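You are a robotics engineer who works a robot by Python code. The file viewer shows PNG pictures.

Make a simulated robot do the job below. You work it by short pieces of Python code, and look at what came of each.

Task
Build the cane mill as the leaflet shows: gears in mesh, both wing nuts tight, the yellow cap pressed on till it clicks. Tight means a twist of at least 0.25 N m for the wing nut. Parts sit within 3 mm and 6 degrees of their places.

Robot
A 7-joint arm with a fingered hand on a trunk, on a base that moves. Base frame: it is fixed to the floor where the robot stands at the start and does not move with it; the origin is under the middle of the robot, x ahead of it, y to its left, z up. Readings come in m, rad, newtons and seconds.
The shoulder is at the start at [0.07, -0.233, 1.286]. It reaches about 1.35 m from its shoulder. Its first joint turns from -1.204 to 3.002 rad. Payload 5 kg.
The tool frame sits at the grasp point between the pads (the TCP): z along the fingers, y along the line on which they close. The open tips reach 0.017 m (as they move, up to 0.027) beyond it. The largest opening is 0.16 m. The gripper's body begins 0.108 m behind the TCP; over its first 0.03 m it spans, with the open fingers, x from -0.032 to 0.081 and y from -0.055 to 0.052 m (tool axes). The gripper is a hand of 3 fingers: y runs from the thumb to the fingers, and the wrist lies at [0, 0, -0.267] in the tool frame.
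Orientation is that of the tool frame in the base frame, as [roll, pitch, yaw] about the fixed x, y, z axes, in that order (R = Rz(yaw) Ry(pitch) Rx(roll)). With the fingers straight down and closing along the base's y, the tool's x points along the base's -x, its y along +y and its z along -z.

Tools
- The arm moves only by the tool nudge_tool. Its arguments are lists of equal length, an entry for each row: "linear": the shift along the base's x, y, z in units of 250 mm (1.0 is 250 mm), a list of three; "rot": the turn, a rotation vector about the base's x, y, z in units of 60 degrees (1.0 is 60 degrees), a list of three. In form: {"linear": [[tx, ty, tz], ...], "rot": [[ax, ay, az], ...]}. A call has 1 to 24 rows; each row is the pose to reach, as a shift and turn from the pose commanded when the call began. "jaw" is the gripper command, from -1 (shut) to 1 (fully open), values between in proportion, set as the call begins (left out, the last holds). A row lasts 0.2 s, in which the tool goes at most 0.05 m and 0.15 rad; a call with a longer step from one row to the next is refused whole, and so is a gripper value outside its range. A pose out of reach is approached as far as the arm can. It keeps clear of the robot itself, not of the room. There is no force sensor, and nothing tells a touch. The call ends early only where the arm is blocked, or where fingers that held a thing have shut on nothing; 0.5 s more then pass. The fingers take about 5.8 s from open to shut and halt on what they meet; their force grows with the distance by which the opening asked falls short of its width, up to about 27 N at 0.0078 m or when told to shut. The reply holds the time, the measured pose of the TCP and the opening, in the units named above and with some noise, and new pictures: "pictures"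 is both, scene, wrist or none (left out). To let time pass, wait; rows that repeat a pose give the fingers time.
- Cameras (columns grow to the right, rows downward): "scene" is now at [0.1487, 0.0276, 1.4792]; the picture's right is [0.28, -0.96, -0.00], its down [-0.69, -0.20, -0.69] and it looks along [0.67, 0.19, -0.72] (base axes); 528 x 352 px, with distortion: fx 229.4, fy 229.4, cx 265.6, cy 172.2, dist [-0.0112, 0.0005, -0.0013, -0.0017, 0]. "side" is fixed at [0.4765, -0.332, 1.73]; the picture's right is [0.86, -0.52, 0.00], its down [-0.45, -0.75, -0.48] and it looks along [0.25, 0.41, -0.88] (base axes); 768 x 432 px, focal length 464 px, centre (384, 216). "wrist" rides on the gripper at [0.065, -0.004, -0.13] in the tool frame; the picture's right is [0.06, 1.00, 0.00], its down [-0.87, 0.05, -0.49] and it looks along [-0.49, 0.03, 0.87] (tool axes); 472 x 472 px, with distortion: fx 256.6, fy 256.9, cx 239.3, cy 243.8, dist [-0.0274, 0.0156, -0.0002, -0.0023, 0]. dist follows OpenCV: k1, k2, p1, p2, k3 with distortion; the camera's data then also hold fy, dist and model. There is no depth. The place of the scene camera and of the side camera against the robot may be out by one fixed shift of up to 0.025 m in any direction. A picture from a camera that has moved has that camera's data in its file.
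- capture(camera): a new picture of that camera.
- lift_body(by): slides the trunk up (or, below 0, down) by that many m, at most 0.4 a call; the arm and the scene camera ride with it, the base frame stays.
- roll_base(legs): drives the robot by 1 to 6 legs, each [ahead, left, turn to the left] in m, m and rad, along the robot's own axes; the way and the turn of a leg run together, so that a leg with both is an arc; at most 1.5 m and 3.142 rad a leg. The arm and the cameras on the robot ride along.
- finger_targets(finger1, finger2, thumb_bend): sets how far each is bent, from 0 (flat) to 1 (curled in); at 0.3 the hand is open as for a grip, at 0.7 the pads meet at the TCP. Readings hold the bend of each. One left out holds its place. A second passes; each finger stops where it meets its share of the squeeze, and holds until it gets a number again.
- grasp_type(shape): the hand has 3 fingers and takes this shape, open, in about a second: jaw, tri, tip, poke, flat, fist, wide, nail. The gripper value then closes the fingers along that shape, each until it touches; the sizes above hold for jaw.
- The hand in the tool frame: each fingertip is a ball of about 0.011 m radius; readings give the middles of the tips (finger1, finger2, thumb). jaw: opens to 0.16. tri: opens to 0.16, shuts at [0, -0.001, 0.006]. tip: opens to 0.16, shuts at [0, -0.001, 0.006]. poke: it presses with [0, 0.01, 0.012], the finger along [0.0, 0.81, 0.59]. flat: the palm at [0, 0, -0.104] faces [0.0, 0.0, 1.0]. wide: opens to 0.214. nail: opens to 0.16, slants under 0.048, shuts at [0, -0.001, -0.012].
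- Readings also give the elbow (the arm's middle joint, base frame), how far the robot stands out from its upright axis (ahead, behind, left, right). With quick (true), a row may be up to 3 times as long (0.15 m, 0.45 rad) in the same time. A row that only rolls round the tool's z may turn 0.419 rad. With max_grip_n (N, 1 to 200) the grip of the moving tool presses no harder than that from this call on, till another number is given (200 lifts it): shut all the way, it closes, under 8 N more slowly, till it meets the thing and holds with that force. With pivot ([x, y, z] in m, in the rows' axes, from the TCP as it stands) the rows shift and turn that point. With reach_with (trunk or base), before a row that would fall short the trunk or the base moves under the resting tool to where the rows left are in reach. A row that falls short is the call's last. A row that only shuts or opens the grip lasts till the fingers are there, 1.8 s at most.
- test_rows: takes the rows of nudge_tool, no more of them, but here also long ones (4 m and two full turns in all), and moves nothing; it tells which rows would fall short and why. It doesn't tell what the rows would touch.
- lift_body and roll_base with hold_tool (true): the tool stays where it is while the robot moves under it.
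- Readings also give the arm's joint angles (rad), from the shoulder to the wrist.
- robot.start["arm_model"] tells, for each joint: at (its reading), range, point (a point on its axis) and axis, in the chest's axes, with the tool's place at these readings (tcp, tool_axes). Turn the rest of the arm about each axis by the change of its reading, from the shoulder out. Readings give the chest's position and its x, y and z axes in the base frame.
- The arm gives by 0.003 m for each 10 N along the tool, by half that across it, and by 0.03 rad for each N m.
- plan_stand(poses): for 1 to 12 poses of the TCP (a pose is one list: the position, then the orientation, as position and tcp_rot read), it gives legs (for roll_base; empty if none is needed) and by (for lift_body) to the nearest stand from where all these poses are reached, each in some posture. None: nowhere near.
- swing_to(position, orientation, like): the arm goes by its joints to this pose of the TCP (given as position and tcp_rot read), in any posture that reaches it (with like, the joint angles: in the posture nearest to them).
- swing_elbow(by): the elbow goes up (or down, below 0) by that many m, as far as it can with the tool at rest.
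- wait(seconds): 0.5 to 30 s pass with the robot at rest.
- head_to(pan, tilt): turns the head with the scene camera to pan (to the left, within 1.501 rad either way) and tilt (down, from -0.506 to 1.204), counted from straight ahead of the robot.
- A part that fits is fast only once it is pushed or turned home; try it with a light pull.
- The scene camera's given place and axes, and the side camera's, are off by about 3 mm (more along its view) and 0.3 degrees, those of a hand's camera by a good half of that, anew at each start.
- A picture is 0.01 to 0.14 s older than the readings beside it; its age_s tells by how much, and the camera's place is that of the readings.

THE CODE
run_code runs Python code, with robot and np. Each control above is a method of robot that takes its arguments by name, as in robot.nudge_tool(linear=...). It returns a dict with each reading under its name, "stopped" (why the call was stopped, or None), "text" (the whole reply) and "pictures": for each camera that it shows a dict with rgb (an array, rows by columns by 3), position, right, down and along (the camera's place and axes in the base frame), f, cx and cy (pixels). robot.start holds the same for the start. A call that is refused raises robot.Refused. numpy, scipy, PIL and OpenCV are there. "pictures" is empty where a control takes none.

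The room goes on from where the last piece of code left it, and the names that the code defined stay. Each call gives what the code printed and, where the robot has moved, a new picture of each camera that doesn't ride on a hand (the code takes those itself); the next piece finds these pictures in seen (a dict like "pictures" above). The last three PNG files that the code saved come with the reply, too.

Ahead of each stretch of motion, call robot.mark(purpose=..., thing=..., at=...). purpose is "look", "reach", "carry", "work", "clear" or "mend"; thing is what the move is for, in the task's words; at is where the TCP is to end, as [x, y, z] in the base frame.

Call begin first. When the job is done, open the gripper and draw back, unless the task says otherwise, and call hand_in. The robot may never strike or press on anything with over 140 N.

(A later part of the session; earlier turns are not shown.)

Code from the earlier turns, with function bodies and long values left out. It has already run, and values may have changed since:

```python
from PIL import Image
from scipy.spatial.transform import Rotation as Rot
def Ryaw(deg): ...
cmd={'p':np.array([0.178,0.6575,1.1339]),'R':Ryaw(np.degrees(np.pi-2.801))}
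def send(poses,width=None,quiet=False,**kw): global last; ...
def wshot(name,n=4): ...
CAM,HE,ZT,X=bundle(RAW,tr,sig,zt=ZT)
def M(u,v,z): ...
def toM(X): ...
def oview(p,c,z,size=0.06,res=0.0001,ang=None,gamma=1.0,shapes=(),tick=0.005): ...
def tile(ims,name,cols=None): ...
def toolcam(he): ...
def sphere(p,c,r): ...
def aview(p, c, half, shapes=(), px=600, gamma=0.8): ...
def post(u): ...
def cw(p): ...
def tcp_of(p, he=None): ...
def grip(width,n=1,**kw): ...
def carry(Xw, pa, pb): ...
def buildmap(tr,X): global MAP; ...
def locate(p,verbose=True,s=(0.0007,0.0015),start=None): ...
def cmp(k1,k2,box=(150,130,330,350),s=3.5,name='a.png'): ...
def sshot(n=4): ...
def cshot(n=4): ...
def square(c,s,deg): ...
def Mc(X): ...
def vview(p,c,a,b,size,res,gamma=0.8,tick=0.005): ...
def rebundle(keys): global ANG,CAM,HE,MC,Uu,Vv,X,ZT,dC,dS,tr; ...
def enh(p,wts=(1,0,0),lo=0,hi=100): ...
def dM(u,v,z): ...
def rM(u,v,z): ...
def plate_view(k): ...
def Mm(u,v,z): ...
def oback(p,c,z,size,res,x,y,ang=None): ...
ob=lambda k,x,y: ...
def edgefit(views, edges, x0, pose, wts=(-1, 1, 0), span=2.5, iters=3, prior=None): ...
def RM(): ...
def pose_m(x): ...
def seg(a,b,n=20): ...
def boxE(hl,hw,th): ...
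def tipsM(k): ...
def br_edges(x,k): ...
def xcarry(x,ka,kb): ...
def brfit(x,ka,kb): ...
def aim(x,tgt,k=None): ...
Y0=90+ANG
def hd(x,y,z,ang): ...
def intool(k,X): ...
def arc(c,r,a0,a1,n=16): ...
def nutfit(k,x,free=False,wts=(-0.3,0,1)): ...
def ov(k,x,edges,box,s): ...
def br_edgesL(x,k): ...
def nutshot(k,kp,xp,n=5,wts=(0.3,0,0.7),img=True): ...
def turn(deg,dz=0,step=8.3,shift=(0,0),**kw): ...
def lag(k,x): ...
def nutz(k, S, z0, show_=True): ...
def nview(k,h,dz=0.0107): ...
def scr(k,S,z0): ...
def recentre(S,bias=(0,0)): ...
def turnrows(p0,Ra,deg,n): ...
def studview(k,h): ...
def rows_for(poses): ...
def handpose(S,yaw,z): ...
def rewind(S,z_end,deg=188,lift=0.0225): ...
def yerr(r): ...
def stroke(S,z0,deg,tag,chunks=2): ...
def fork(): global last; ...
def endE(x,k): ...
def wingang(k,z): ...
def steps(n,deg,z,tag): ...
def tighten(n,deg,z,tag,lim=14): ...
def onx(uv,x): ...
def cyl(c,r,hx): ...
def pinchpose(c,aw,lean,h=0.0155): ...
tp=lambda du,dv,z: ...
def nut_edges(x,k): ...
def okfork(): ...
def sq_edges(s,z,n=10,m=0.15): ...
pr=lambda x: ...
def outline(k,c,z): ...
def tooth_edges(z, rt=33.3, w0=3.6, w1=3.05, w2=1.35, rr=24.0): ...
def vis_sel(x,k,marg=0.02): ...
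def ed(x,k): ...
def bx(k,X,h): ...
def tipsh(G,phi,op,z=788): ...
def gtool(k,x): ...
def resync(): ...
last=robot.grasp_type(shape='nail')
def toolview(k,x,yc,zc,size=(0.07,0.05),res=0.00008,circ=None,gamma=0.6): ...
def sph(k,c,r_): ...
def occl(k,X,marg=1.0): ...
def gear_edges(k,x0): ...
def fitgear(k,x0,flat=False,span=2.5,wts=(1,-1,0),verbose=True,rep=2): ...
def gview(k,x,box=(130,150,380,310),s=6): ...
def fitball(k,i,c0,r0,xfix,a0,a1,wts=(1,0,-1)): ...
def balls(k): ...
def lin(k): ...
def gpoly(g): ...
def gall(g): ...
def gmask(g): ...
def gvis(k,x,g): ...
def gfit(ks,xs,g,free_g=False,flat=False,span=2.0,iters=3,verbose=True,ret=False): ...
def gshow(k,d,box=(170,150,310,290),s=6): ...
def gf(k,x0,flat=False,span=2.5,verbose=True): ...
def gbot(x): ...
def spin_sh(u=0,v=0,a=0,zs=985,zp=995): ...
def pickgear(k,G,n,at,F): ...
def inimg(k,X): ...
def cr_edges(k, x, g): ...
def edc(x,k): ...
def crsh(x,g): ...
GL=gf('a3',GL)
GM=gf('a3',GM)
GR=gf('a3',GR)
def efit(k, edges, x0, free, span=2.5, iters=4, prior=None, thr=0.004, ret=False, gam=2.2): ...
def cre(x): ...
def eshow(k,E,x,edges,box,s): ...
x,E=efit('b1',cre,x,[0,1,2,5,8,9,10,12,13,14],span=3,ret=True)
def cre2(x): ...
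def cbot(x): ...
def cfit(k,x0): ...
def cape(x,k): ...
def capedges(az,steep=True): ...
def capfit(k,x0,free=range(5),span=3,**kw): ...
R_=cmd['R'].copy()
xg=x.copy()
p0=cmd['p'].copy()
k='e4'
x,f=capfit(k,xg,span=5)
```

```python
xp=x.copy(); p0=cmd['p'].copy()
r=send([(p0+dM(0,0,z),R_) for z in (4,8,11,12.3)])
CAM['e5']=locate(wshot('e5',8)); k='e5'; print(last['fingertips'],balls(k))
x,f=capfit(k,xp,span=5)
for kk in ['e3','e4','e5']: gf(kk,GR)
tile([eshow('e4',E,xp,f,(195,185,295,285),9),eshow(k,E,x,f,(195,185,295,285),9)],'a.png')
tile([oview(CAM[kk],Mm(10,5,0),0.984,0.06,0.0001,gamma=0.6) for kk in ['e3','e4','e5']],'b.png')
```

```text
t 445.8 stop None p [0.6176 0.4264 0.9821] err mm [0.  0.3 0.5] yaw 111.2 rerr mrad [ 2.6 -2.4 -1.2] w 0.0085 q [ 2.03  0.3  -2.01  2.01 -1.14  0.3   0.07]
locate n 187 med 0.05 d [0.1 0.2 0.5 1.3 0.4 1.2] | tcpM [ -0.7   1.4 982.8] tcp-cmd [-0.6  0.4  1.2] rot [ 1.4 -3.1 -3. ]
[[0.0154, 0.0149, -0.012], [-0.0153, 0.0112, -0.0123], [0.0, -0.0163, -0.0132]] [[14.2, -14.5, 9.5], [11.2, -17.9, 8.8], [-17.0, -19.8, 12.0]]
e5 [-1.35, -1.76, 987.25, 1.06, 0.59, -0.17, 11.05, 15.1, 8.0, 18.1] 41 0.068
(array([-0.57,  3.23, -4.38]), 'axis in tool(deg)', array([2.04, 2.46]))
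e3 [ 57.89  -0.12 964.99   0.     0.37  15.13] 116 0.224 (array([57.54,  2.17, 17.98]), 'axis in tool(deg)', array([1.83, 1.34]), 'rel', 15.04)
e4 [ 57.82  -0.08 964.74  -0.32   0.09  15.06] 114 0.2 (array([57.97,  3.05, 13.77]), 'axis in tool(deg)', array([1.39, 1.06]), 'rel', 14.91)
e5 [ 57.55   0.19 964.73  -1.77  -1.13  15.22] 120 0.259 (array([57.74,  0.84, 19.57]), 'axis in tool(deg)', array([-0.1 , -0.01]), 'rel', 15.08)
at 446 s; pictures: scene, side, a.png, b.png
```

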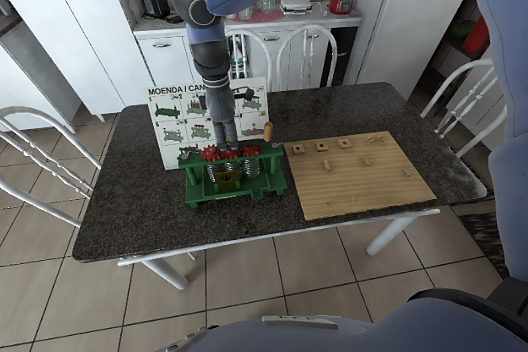

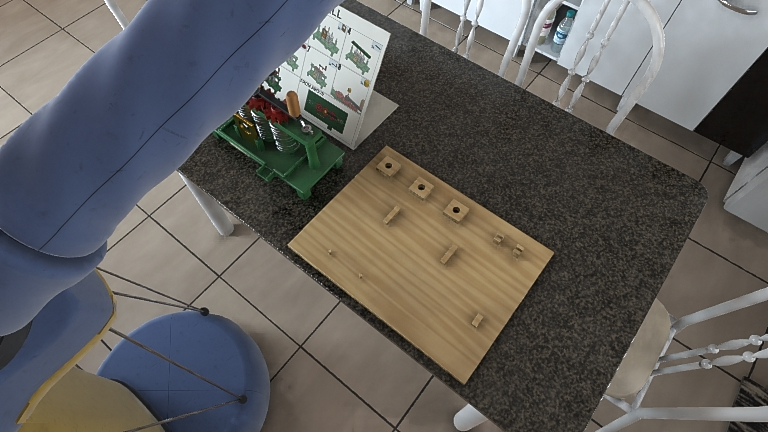

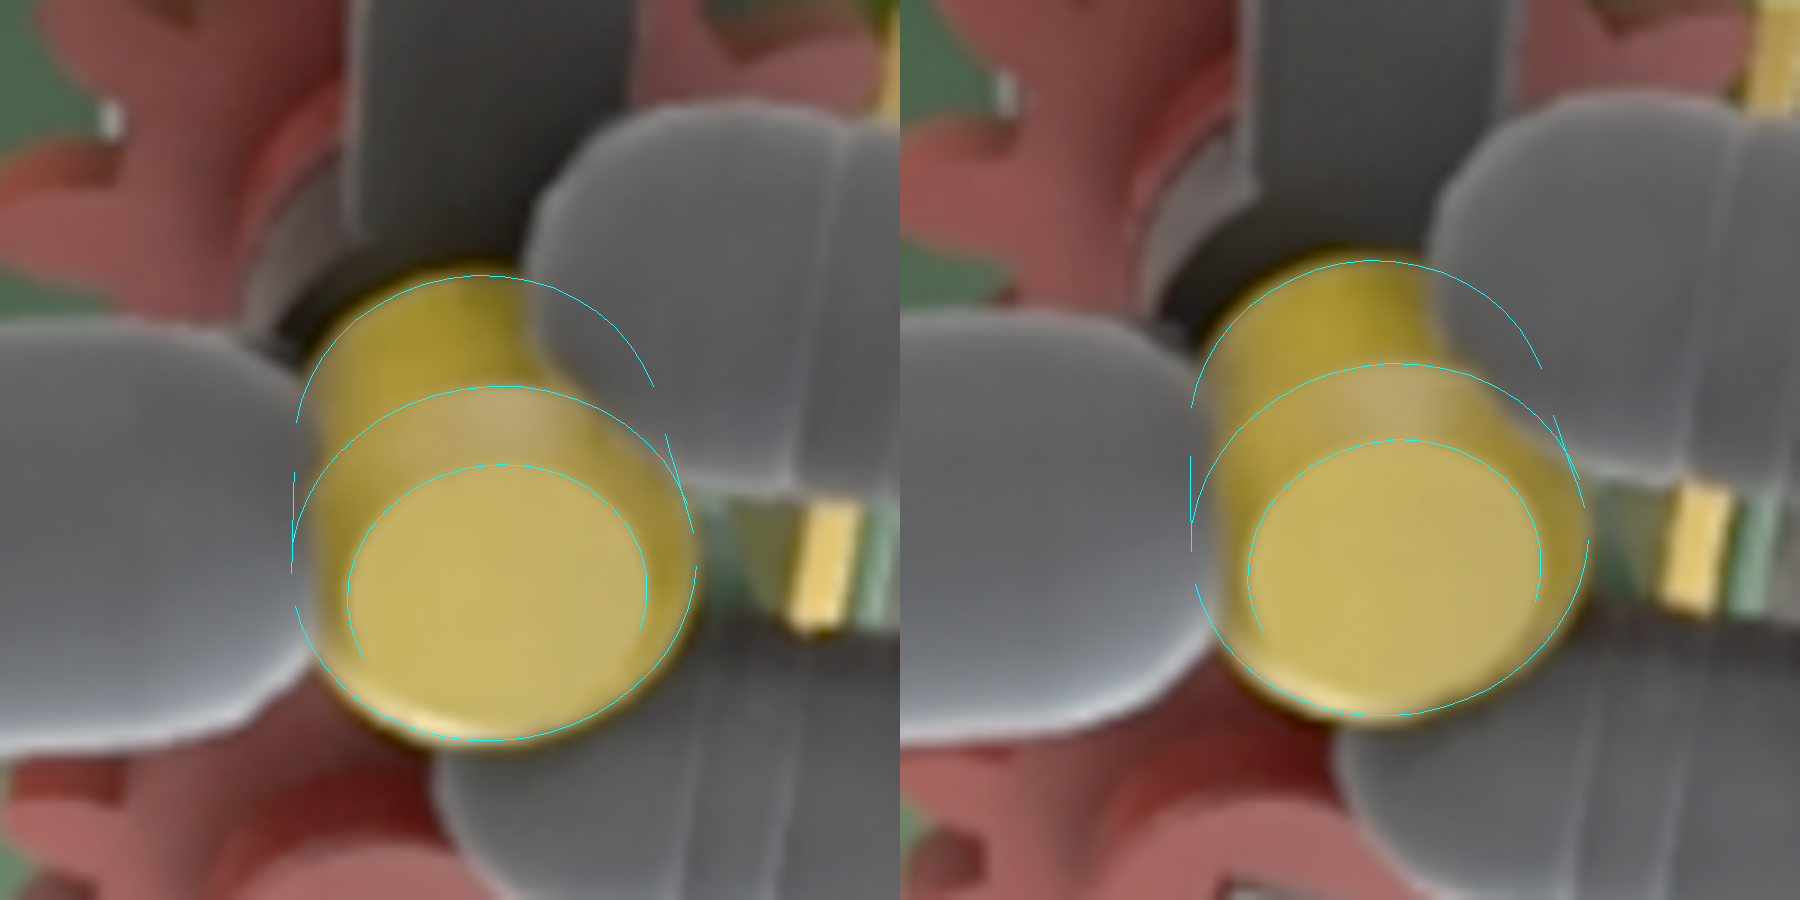

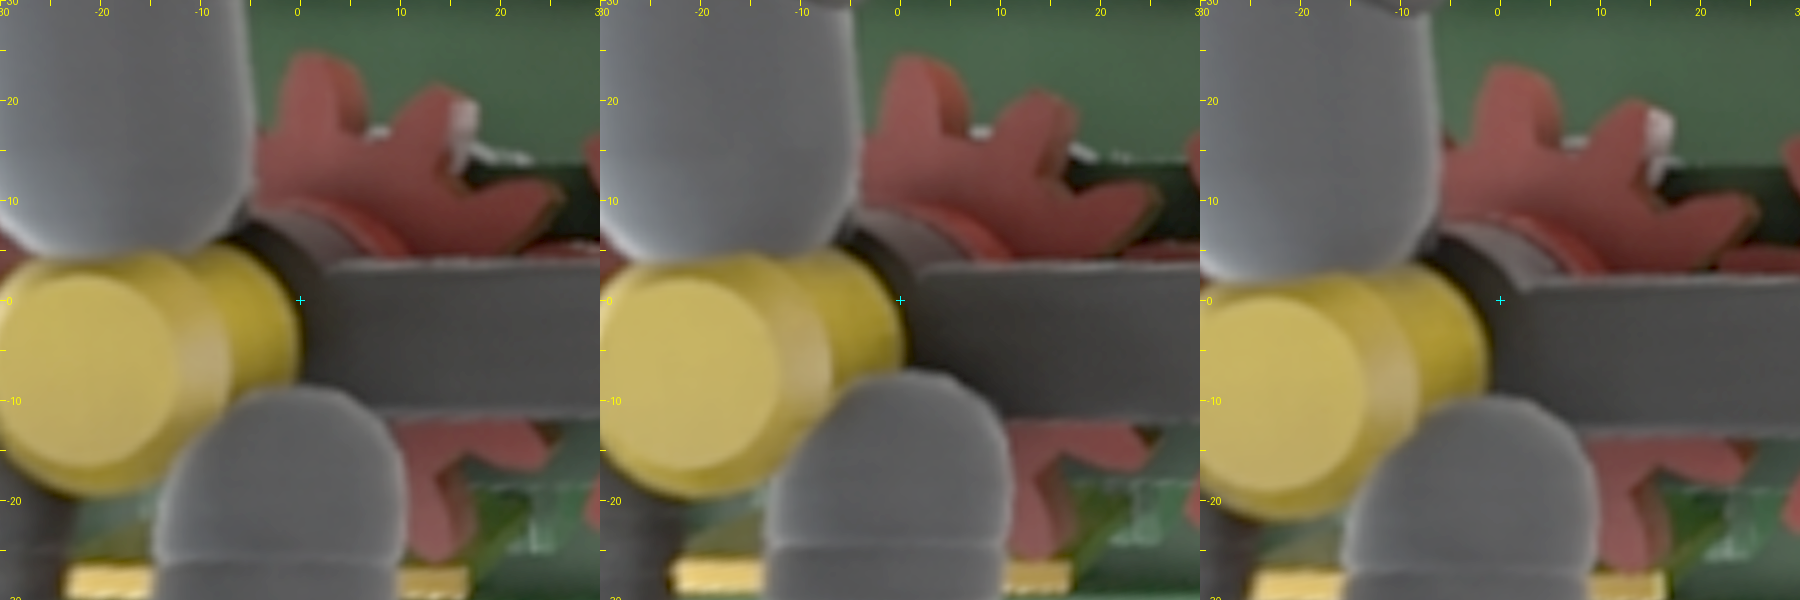

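```python
occl0=occl
def occl(k,X,marg=1.0):
    o=occl0(k,X,marg)
    if MASKC:
        C=toM(CAM[k]['position'])*1000; Y=np.array([toM(p) for p in np.atleast_2d(X)])*1000
        for z,r_ in [(966,16.5),(975,16.5),(984,16.5),(993,14),(1003,14)]:
            Q=C+(Y-C)*((z-C[2])/(Y[:,2]-C[2]))[:,None]; o|=np.hypot(Q[:,0],Q[:,1]+0.5)<r_
            if z in (975,984): o|=(Q[:,0]>0)&(np.abs(Q[:,1])<11)
    return o
MASKC=True
for kk in ['e','e2','e3','e4','e5']:
    gf(kk,GM); gf(kk,GL)
MASKC=False
def hube(x): return [arc([0,0,0],14.06,40,80,10),arc([0,0,-17.8],14.06,42,80,10),seg([16,7.7,-3],[95,7.7,-3],30),seg([32,-7.7,-3],[95,-7.7,-3],30)]
ims=[]
for kk in ['e2','e3','e4','e5']:
    ims.append(aview(CAM[kk],Mm(8,8,978),0.025,px=470,gamma=0.5))
for kk in ['e2','e3','e4','e5']:
    ims.append(aview(CAM[kk],Mm(-35,5,960),0.035,px=470,gamma=0.6))
tile(ims,'a.png',4)
C5=cshot(12); S5=sshot(12)
tile([aview(C5,Mm(0,0,940),0.13,px=900,gamma=0.7),aview(S5,Mm(30,0,950),0.13,px=900,gamma=0.7)],'b.png')
```

```text
e [ -0.06   0.53 965.28   0.66  -0.11  -0.15] 69 0.167 (array([-1.27,  2.74, 29.67]), 'axis in tool(deg)', array([1.41, 2.12]), 'rel', -0.25)
e [-59.82   0.69 962.88   0.48   0.26 -14.29] 100 0.195 (array([-61.07,   2.41,  30.47]), 'axis in tool(deg)', array([1.67, 1.98]), 'rel', -14.39)
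e2 [  0.24   0.7  965.65  -0.31   1.26  -0.15] 63 0.145 (array([ 0.07,  1.22, 21.9 ]), 'axis in tool(deg)', array([2.75, 1.14]), 'rel', -0.21)
e2 [-60.41   1.26 961.8   -1.04   0.67 -13.27] 105 0.329 (array([-60.66,   0.47,  24.15]), 'axis in tool(deg)', array([2.38, 0.58]), 'rel', -13.35)
e3 [  0.08   0.65 965.44   0.1    0.82  -0.2 ] 55 0.158 (array([-0.24,  1.31, 16.02]), 'axis in tool(deg)', array([2.3 , 1.54]), 'rel', -0.28)
e3 [-59.18   0.72 964.02   0.25   0.43 -14.28] 110 0.278 (array([-59.51,   1.1 ,  15.91]), 'axis in tool(deg)', array([1.83, 1.78]), 'rel', -14.38)
e4 [ -0.27   0.33 965.21  -0.84   0.76   0.02] 57 0.153 (array([-0.09,  2.49, 11.89]), 'axis in tool(deg)', array([2.15, 0.56]), 'rel', -0.11)
e4 [-58.29   0.78 965.45  -0.04  -0.29 -14.21] 114 0.22 (array([-58.08,   1.9 ,  10.22]), 'axis in tool(deg)', array([1.12, 1.28]), 'rel', -14.37)
e5 [ -0.27  -0.93 965.26   0.54   1.48  -0.4 ] 59 0.131 (array([-0.04,  1.86, 17.6 ]), 'axis in tool(deg)', array([2.93, 1.95]), 'rel', -0.46)
e5 [-58.99   0.71 964.4   -0.09   0.37 -14.56] 103 0.185 (array([-58.77,   0.1 ,  16.92]), 'axis in tool(deg)', array([1.84, 1.4 ]), 'rel', -14.66)
at 446 s; pictures: a.png, b.png
```

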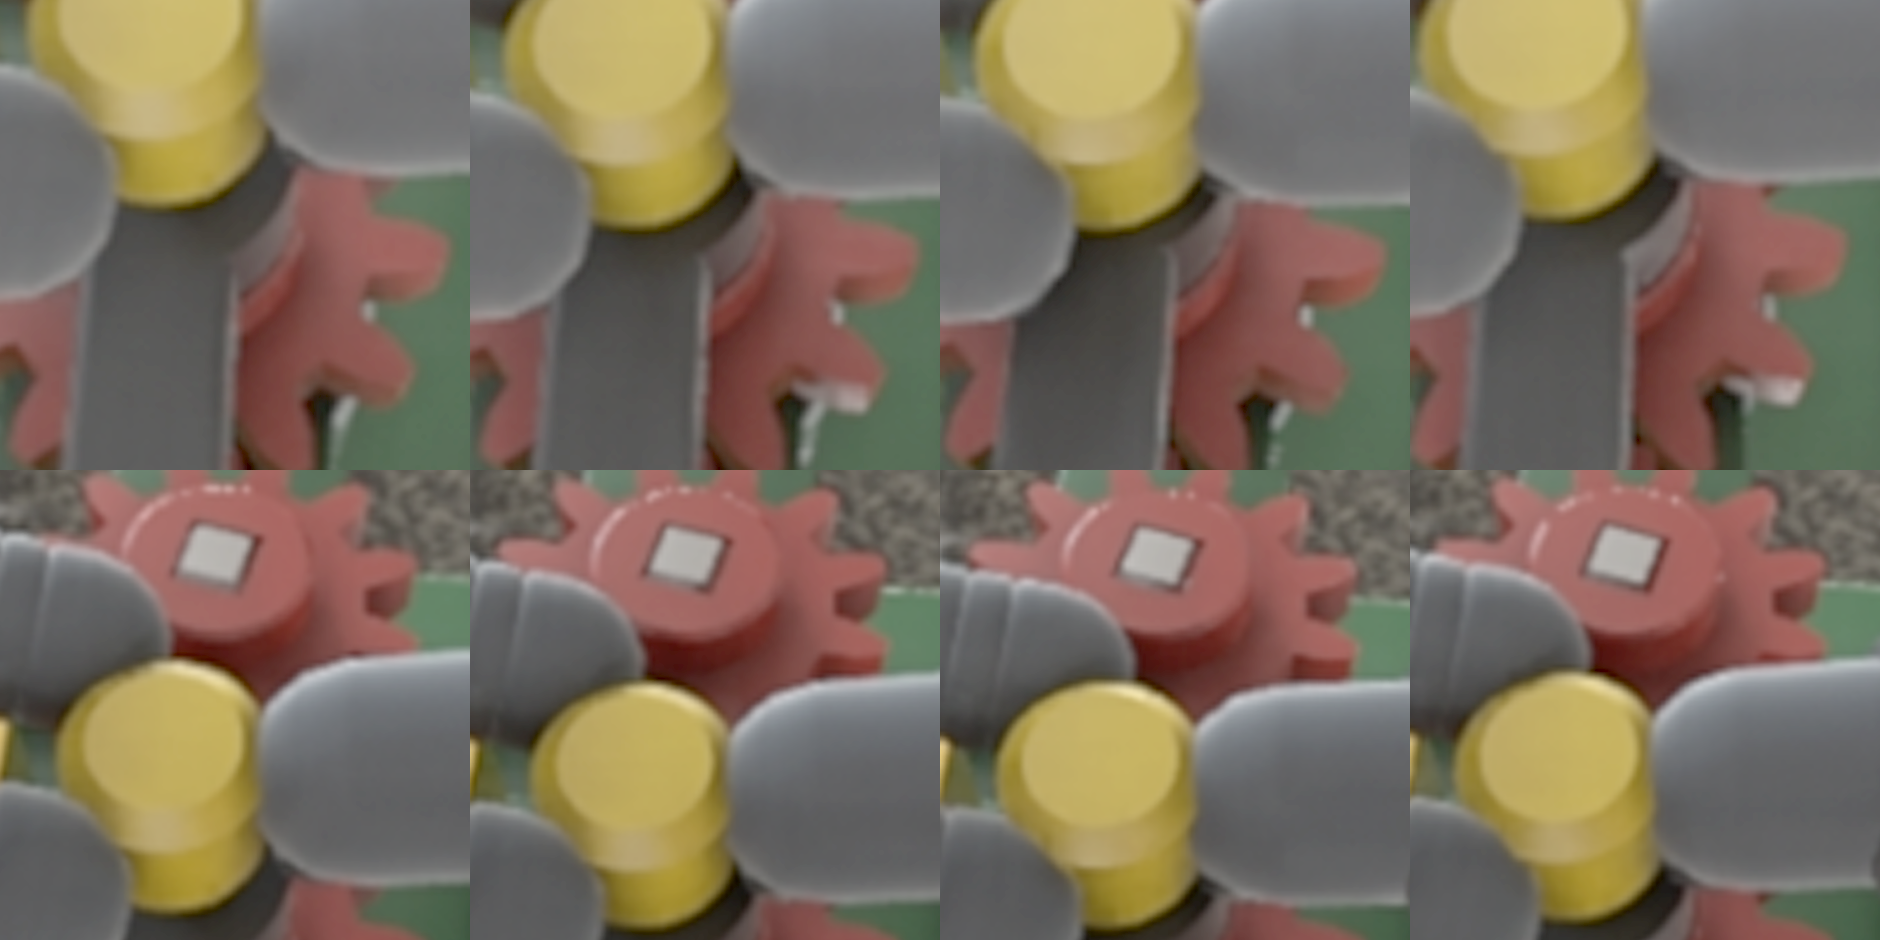

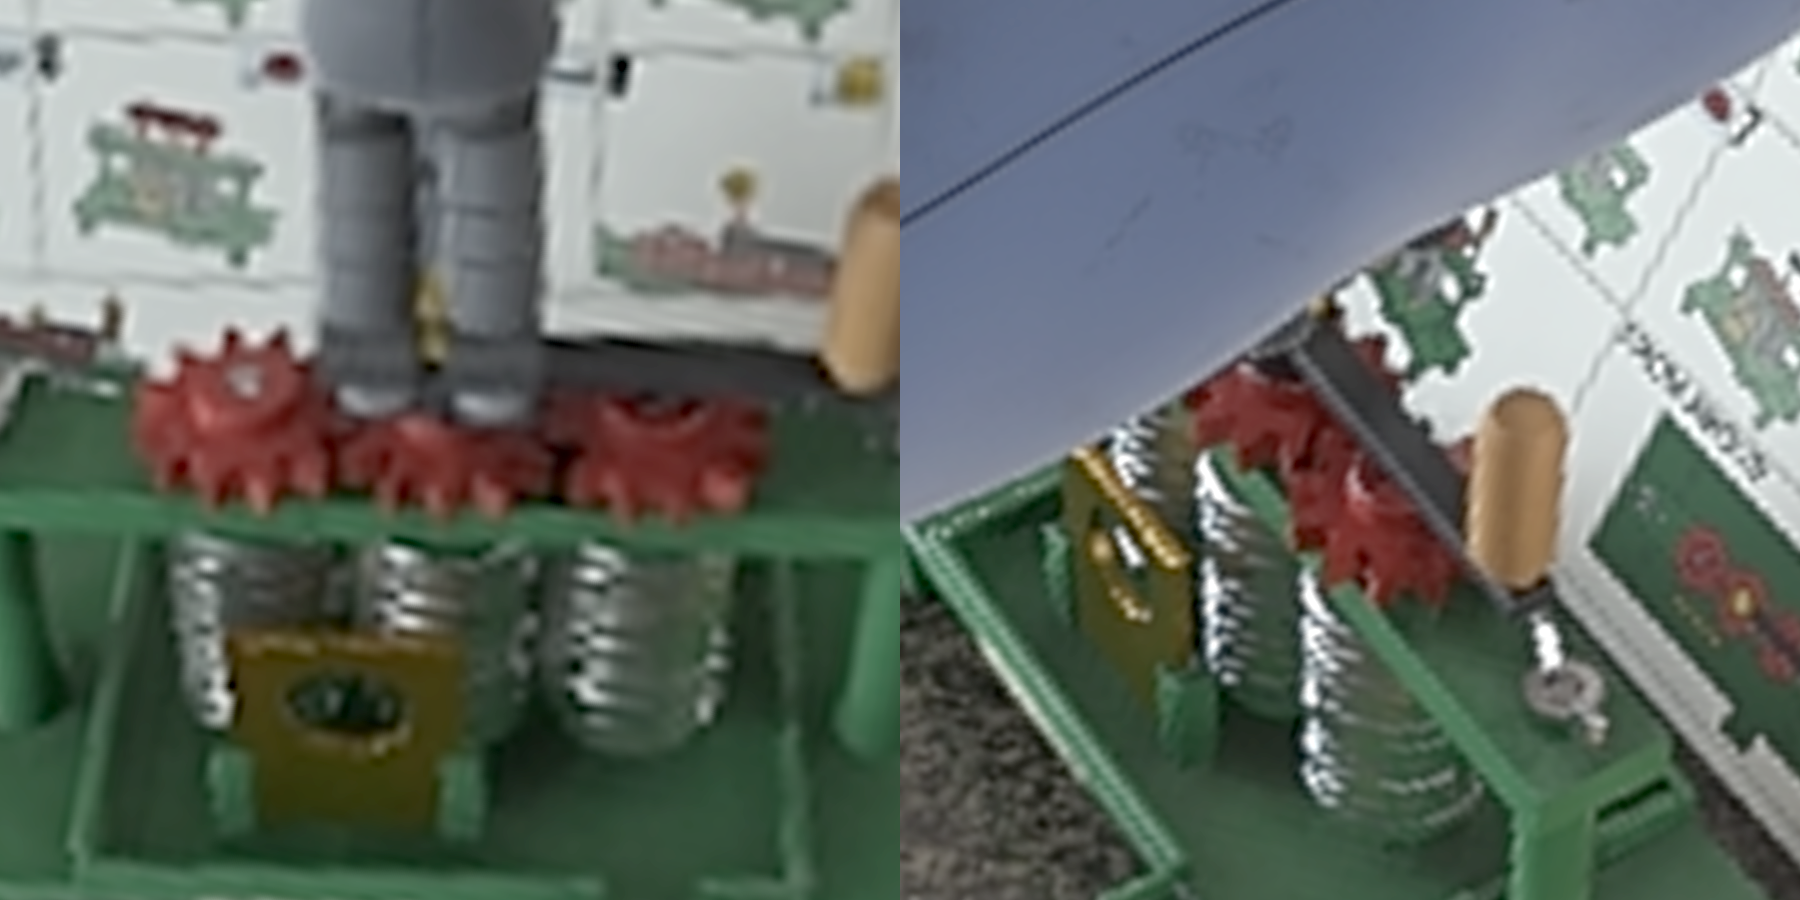

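```python
xg=x.copy()
Pt,Rt=aim(xg,[-0.7,0.0,988,0,0,xg[5]])
robot.mark(purpose="mend",thing="yellow cap",at=[float(v) for v in Pt+dM(0,0,12)])
r=send([(Pt+dM(0,0,z),Rt) for z in (0,3,8,12)])
CAM['f']=locate(wshot('f',8)); k='f'; print(last['fingertips'])
x,f=capfit(k,xcarry(xg,'e5',k),span=5)
MASKC=True; gf(k,GM); MASKC=False
tile([Image.fromarray(CAM[k]['rgb']).resize((944,944),Image.BICUBIC),eshow(k,E,x,f,(195,185,295,285),9)],'a.png')
```

```text
t 446.9 stop None p [0.6209 0.4264 0.9953] err mm [1.5 0.3 1. ] yaw 111.1 rerr mrad [ 3.3 -3.9 -3.8] w 0.0085 q [ 2.04  0.3  -2.01  1.99 -1.16  0.34  0.05]
locate n 194 med 0.05 d [ 0.7 -0.4 -0.1  0.3  1.1 -1.7] | tcpM [  0.9   5.  995.3] tcp-cmd [1.5 0.3 0.9] rot [ 2.9 -4.3 -2.8]
[[0.0154, 0.0149, -0.012], [-0.0153, 0.0112, -0.0123], [0.0, -0.0163, -0.0132]]
f [0.34, 1.83, 1000.18, -0.23, 0.15, -0.16, 11.05, 15.1, 8.0, 18.1] 41 0.098
(array([-0.38,  3.33, -4.81]), 'axis in tool(deg)', array([2.13, 2.14]))
f [ -0.19  -0.19 965.35  -0.21   1.23  -0.31] 63 0.167 (array([-2.11,  3.91, 30.04]), 'axis in tool(deg)', array([3.21, 2.17]), 'rel', -0.36)
at 447 s; pictures: scene, side, a.png
```

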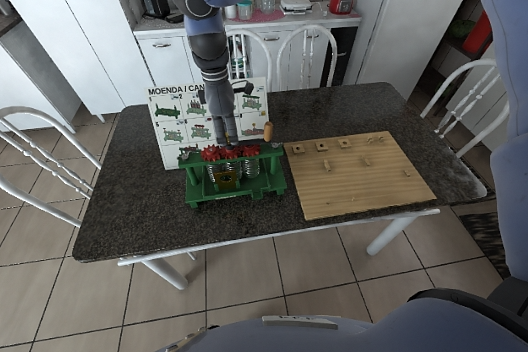

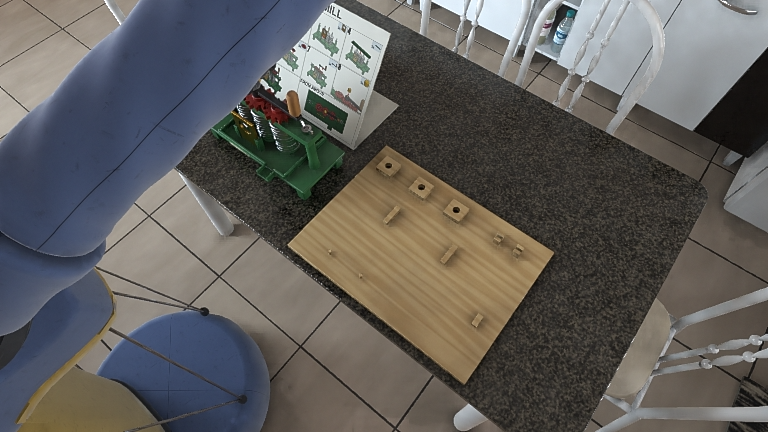

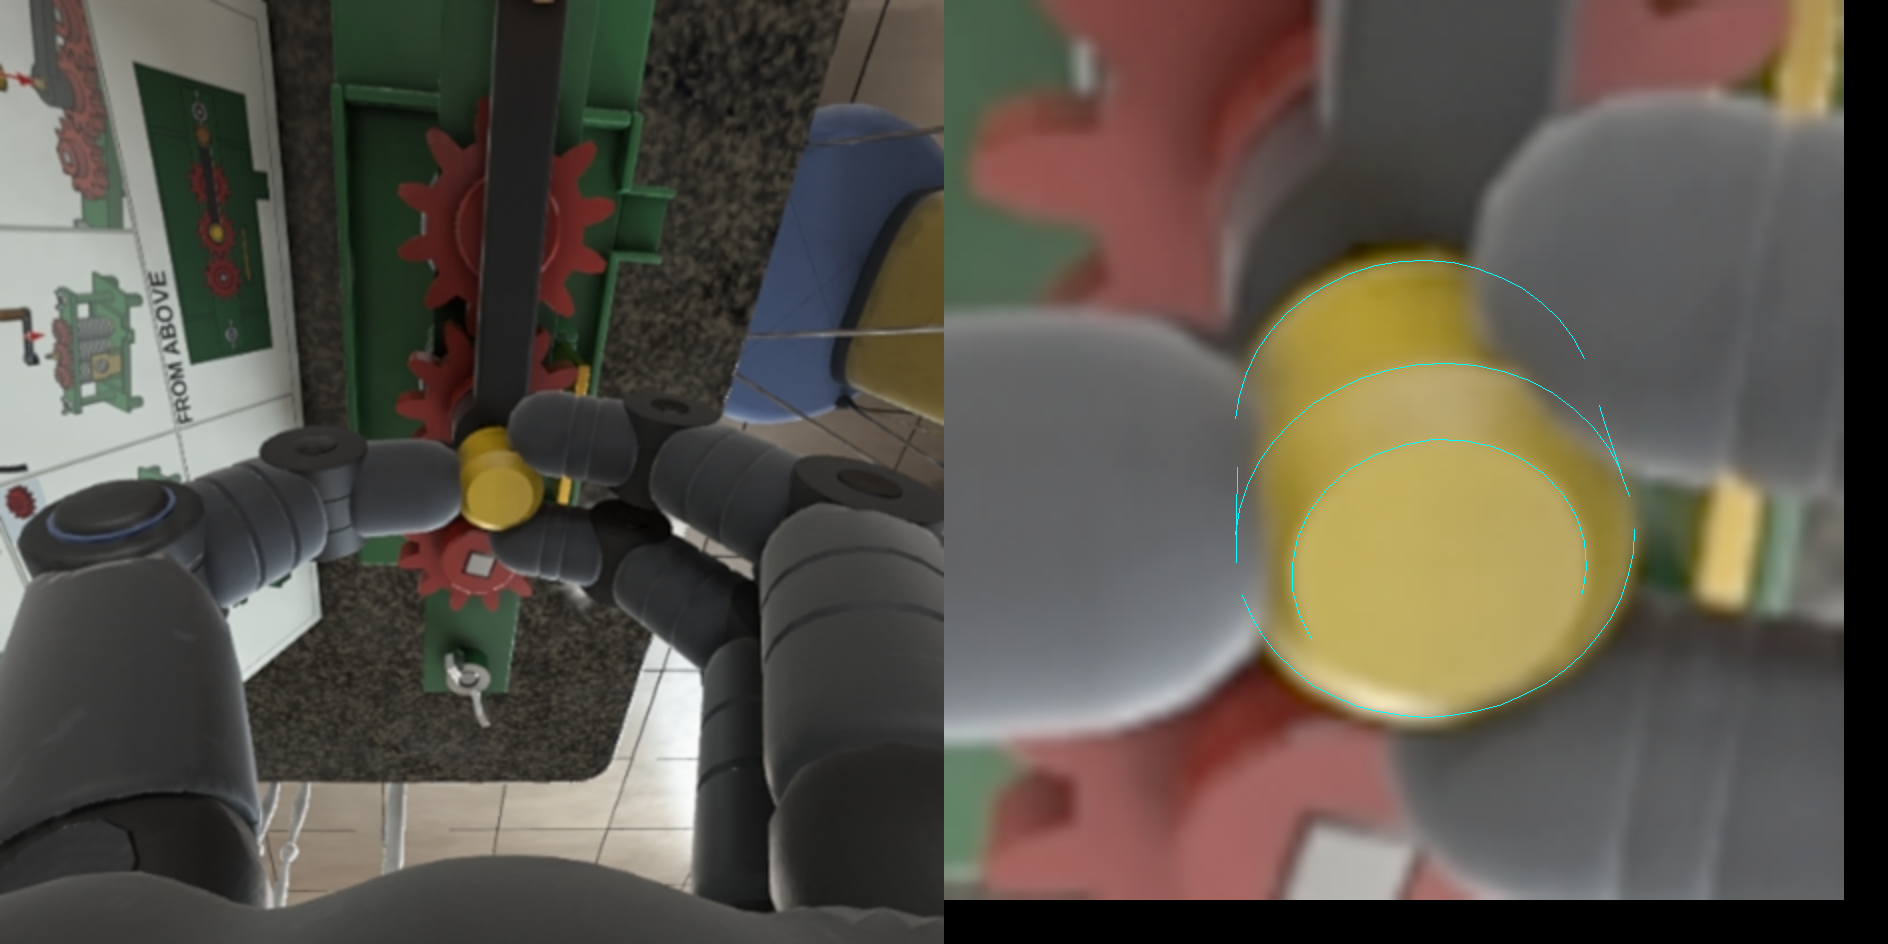

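```python
xg=x.copy(); R_=cmd['R'].copy(); p0=cmd['p']+dM(-0.8,-2.4,0)
robot.mark(purpose="work",thing="yellow cap",at=[float(v) for v in p0+dM(0,0,-18)])
r=send([(p0+dM(0,0,-z),R_) for z in (1.5,4)])
CAM['f1']=locate(wshot('f1',8)); k='f1'
x,f=capfit(k,xcarry(xg,'f',k),span=3); ims=[eshow(k,E,x,f,(195,185,295,285),9)]
if np.hypot(x[0]+0.8,x[1]+0.9)<1.0:
    xg=x.copy(); p0=cmd['p']+dM(0.4*(-0.8-x[0]),0.4*(-0.9-x[1]),0)
    r=send([(p0+dM(0,0,-z),R_) for z in (1.5,4,6.5,8.5)])
    CAM['f2']=locate(wshot('f2',8)); k='f2'; print(last['fingertips'])
    x,f=capfit(k,xcarry(xg,'f1',k),span=4); ims.append(eshow(k,E,x,f,(195,185,295,285),9))
    MASKC=True; gf(k,GM); MASKC=False
tile(ims,'a.png')
```

```text
t 447.7 stop None p [0.6175 0.4266 0.9902] err mm [ 0.6  0.7 -0.1] yaw 111.2 rerr mrad [ 2.6 -2.1 -2.9] w 0.0085 q [ 2.04  0.3  -2.01  2.   -1.16  0.33  0.06]
locate n 192 med 0.04 d [ 1.5 -0.7  0.2  0.7  1.9 -0.3] | tcpM [  0.2   1.5 990.2] tcp-cmd [ 0.5 -0.2 -0.1] rot [ 1.8 -3.2 -2.6]
f1 [-0.47, -1.61, 994.98, -0.09, 0.12, -0.15, 11.05, 15.1, 8.0, 18.1] 41 0.052
(array([-0.48,  3.28, -4.64]), 'axis in tool(deg)', array([2.13, 2.36]))
t 448.6 stop None p [0.617  0.4268 0.9819] err mm [-0.1  0.6  0.1] yaw 111.2 rerr mrad [ 1.1 -3.7 -1.8] w 0.0085 q [ 2.02  0.29 -2.01  2.   -1.16  0.32  0.06]
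locate n 189 med 0.05 d [-0.  -0.3  0.6  0.5  0.6 -0.3] | tcpM [ -0.4   1.9 982.4] tcp-cmd [0.5 0.3 0.6] rot [ 2.3 -3.5 -2.7]
[[0.0154, 0.0149, -0.012], [-0.0153, 0.0112, -0.0123], [0.0, -0.0163, -0.0132]]
f2 [-0.98, -1.17, 987.2, -0.15, 0.08, -0.16, 11.05, 15.1, 8.0, 18.1] 41 0.06
(array([-0.44,  3.28, -4.67]), 'axis in tool(deg)', array([2.07, 2.27]))
f2 [ -0.49  -0.39 965.14   0.98   0.66  -0.69] 59 0.174 (array([-0.72,  1.56, 17.34]), 'axis in tool(deg)', array([2.64, 3.41]), 'rel', -0.76)
at 449 s; pictures: scene, side, a.png
```

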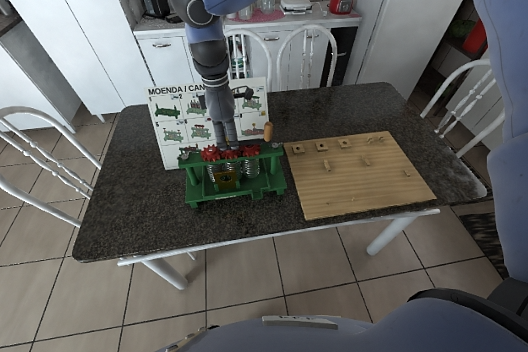

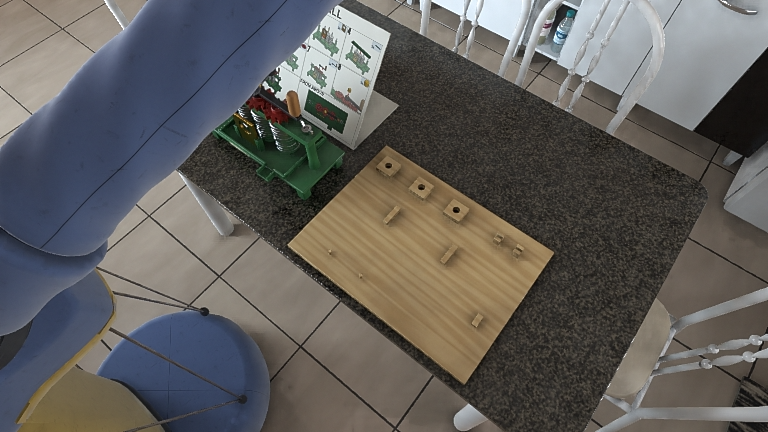

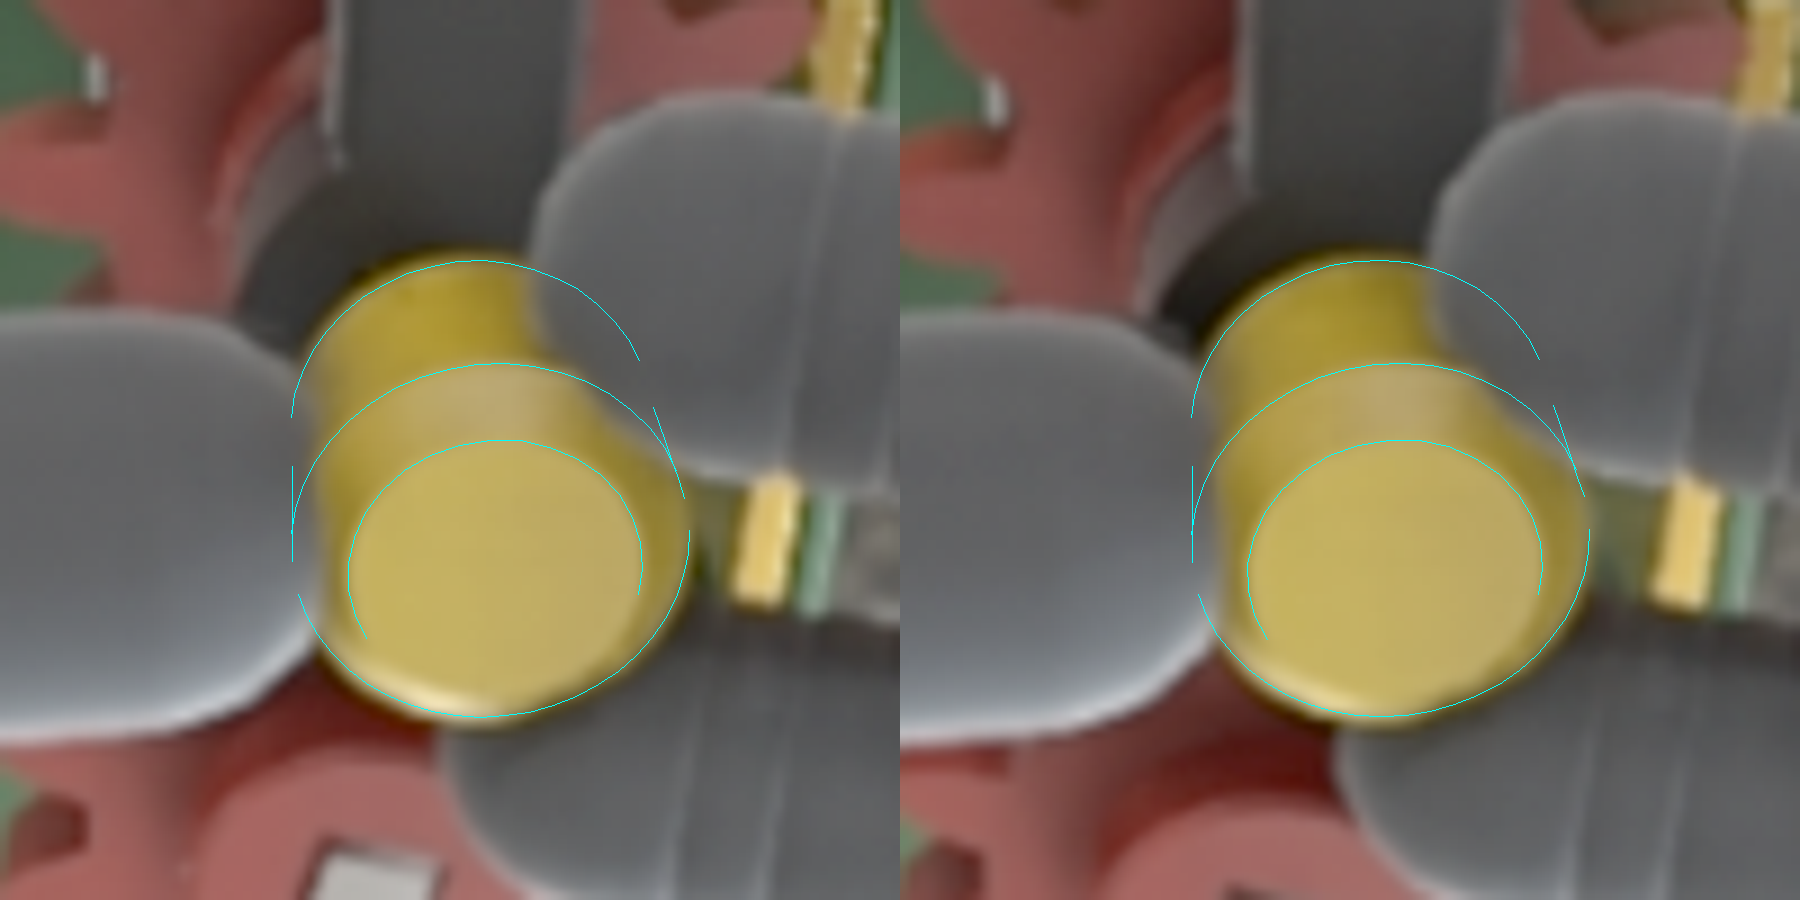

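```python
xg=x.copy(); p0=cmd['p']+dM(0.3,0.6,-1.8)
r=send([(p0,R_)])
Rv=Ryaw(Y0); pc_=Mm(-0.9,2.6,0)
def slerp(Ra,Rb,t): return Rot.from_rotvec(Rot.from_matrix(Rb@Ra.T).as_rotvec()*t).as_matrix()@Ra
robot.mark(purpose="work",thing="yellow cap",at=[float(v) for v in Mm(-0.5,0.5,997)])
P=[(p0,R_),(p0+dM(0,0,0.5),R_)]+[(np.r_[(p0*(1-t)+pc_*t)[:2],p0[2]+t*(1.0035-p0[2])],slerp(R_,Rv,t)) for t in (0.1,0.4,0.8,1)]
r=send(P,width=0.021)
CAM['g']=locate(wshot('g',8)); k='g'; print(last['fingertips'])
x,f=capfit(k,xp,span=4); xrest=x.copy()
MASKC=True; gf(k,GM); MASKC=False
tile([Image.fromarray(CAM[k]['rgb']).resize((944,944),Image.BICUBIC),eshow(k,E,x,f,(195,170,295,270),9)],'a.png')
```

```text
t 449.2 stop None p [0.6185 0.4271 0.9793] err mm [ 0.8  1.  -0.7] yaw 111.4 rerr mrad [ 1.6 -2.4  0.1] w 0.0085 q [ 2.02  0.29 -2.01  2.   -1.16  0.31  0.06]
t 451.6 stop None p [0.6172 0.4266 1.0061] err mm [-0.8 -0.6  2.6] yaw 111.1 rerr mrad [ 0.2 -0.6  2.1] w 0.0212 q [ 2.06  0.32 -1.99  2.03 -1.14  0.3   0.08]
locate n 216 med 0.06 d [-0.5 -0.  -0.2  0.4  0.  -0.3] | tcpM [  -0.4    2.5 1004.9] tcp-cmd [ 0.1 -0.5  1.4] rot [-0.3 -1.2  2.2]
[[0.0152, 0.0212, -0.0126], [-0.0147, 0.0208, -0.0125], [-0.0001, -0.0228, -0.0125]]
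g [-0.68, -0.19, 985.25, -0.22, 0.15, -0.17, 11.05, 15.1, 8.0, 18.1] 92 0.116
(array([-0.34,  2.73, 19.61]), 'axis in tool(deg)', array([ 0.19, -0.28]))
g [ -0.64  -0.19 964.82   0.08   0.49  -0.42] 89 0.174 (array([-0.31,  2.75, 40.05]), 'axis in tool(deg)', array([0.53, 0.03]), 'rel', -0.55)
at 452 s; pictures: scene, side, a.png
```

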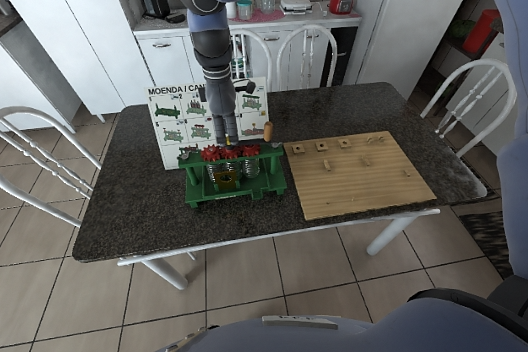

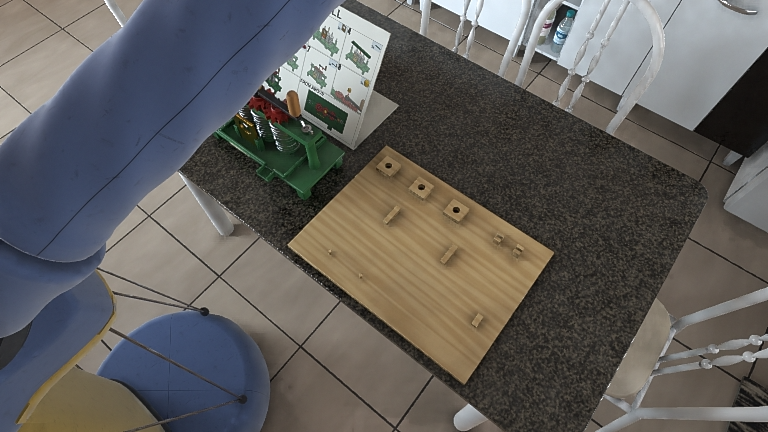

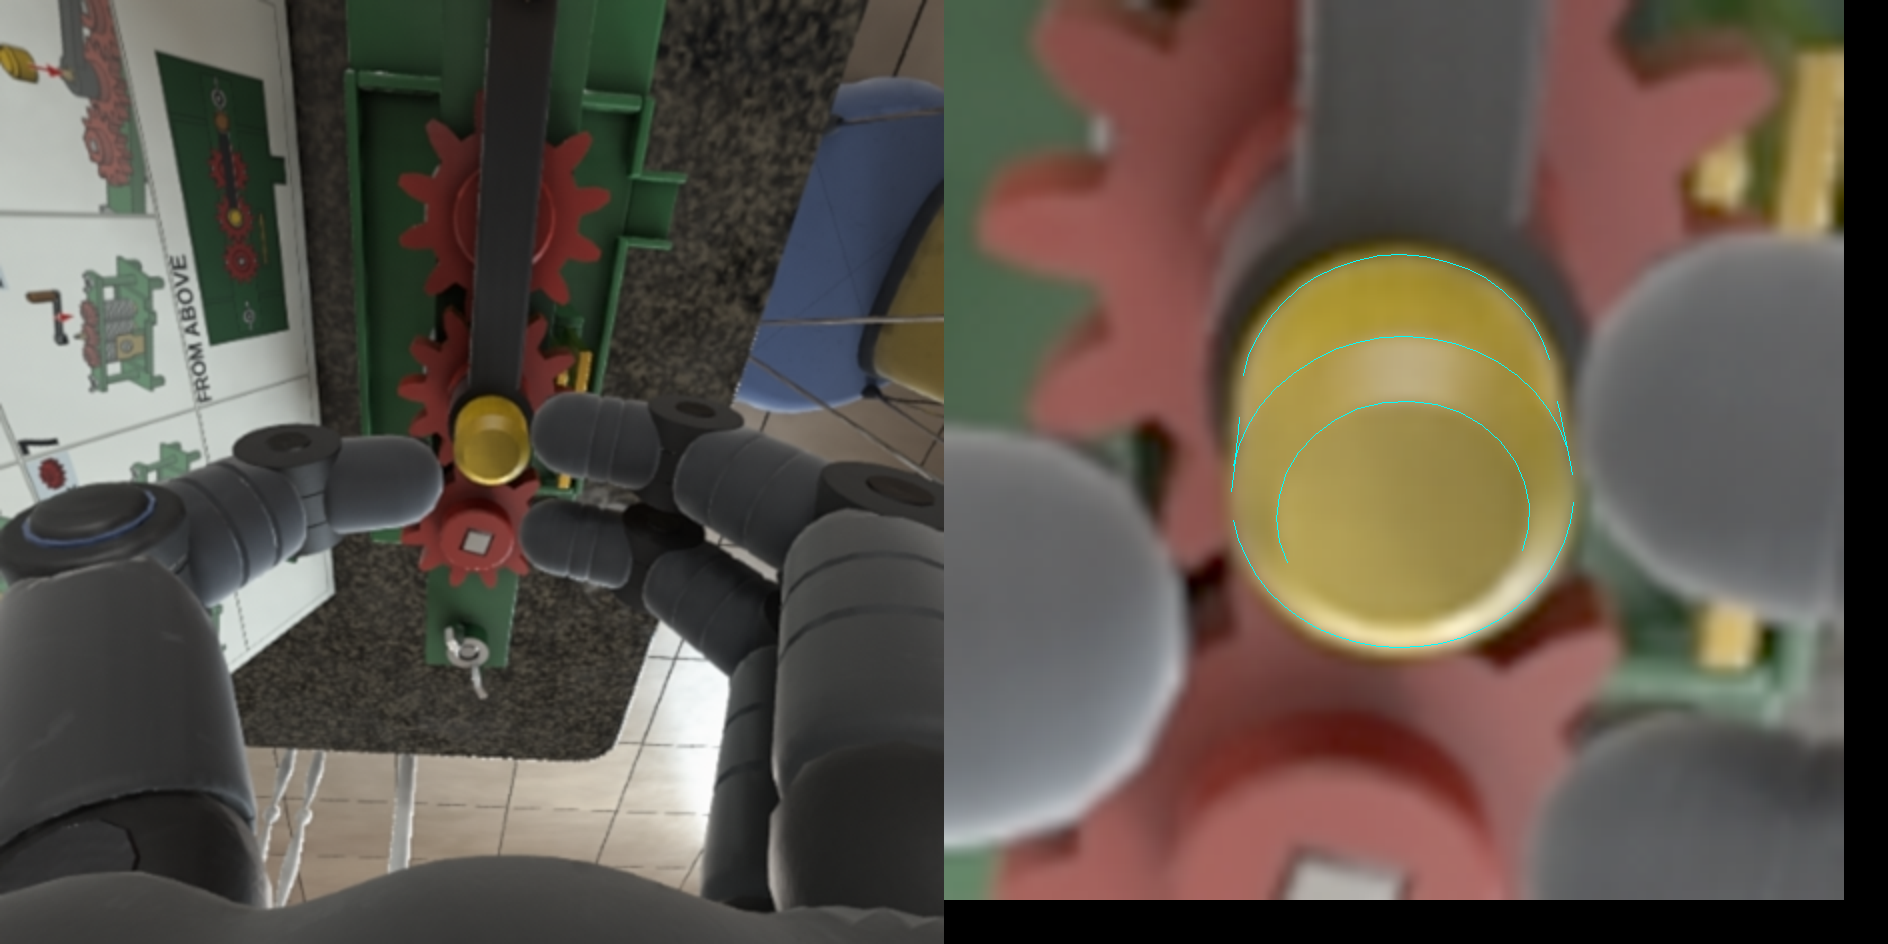

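```python
p0=cmd['p']+dM(-0.3,-3.7,0)
r=send([(p0+dM(0,1.5,0),Rv),(p0+dM(0,0,-0.5),Rv),(p0+dM(0,0,-1),Rv),(p0+dM(0,0,-1.5),Rv)],jaw=-1,max_grip_n=200)
CAM['g1']=locate(wshot('g1',8)); print(last['fingertips'],gtool('g1',xrest)[0])
r=send([(p0+dM(0,0,-z),Rv) for z in (3.5,6,8.5,11,13)])
CAM['g2']=locate(wshot('g2',8)); print(last['fingertips'],gtool('g2',xrest)[0])
tile([eshow(k,E,xrest,f,(175,170,315,290),6.5) for k in ['g1','g2']],'a.png')
```

```text
t 452.9 stop None p [0.6146 0.4277 1.0027] err mm [0.2 1.6 0.7] yaw 111.1 rerr mrad [-0.1  0.4  2.1] w 0.0000 q [ 2.05  0.32 -1.99  2.04 -1.14  0.29  0.08]
locate n 198 med 0.06 d [ 0.5  0.5 -0.7  0.4 -0.8 -0.1] | tcpM [  -1.4   -1.  1002.4] tcp-cmd [-0.   0.2  0.4] rot [-0.8 -0.9  1.8]
[[0.0154, 0.0075, -0.0123], [-0.0145, 0.0067, -0.0114], [0.0006, -0.0107, -0.0124]] [ 0.74 -0.84 17.12]
t 454.4 stop None p [0.6131 0.4262 0.9958] err mm [-1.3  0.1  5.3] yaw 111.1 rerr mrad [-1.5 -4.4  2.1] w 0.0000 q [ 2.04  0.32 -2.    2.04 -1.14  0.27  0.09]
locate n 192 med 0.06 d [-0.4  0.4 -0.4  1.6  1.5 -1.2] | tcpM [ -1.4  -1.5 995.2] tcp-cmd [-0.4  0.   4.7] rot [-0.4 -4.   1. ]
[[0.0151, 0.0037, -0.0152], [-0.0152, 0.0025, -0.0142], [-0.0001, -0.0049, -0.017]] [ 0.7  -1.25  9.99]
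at 454 s; pictures: scene, side, a.png
```

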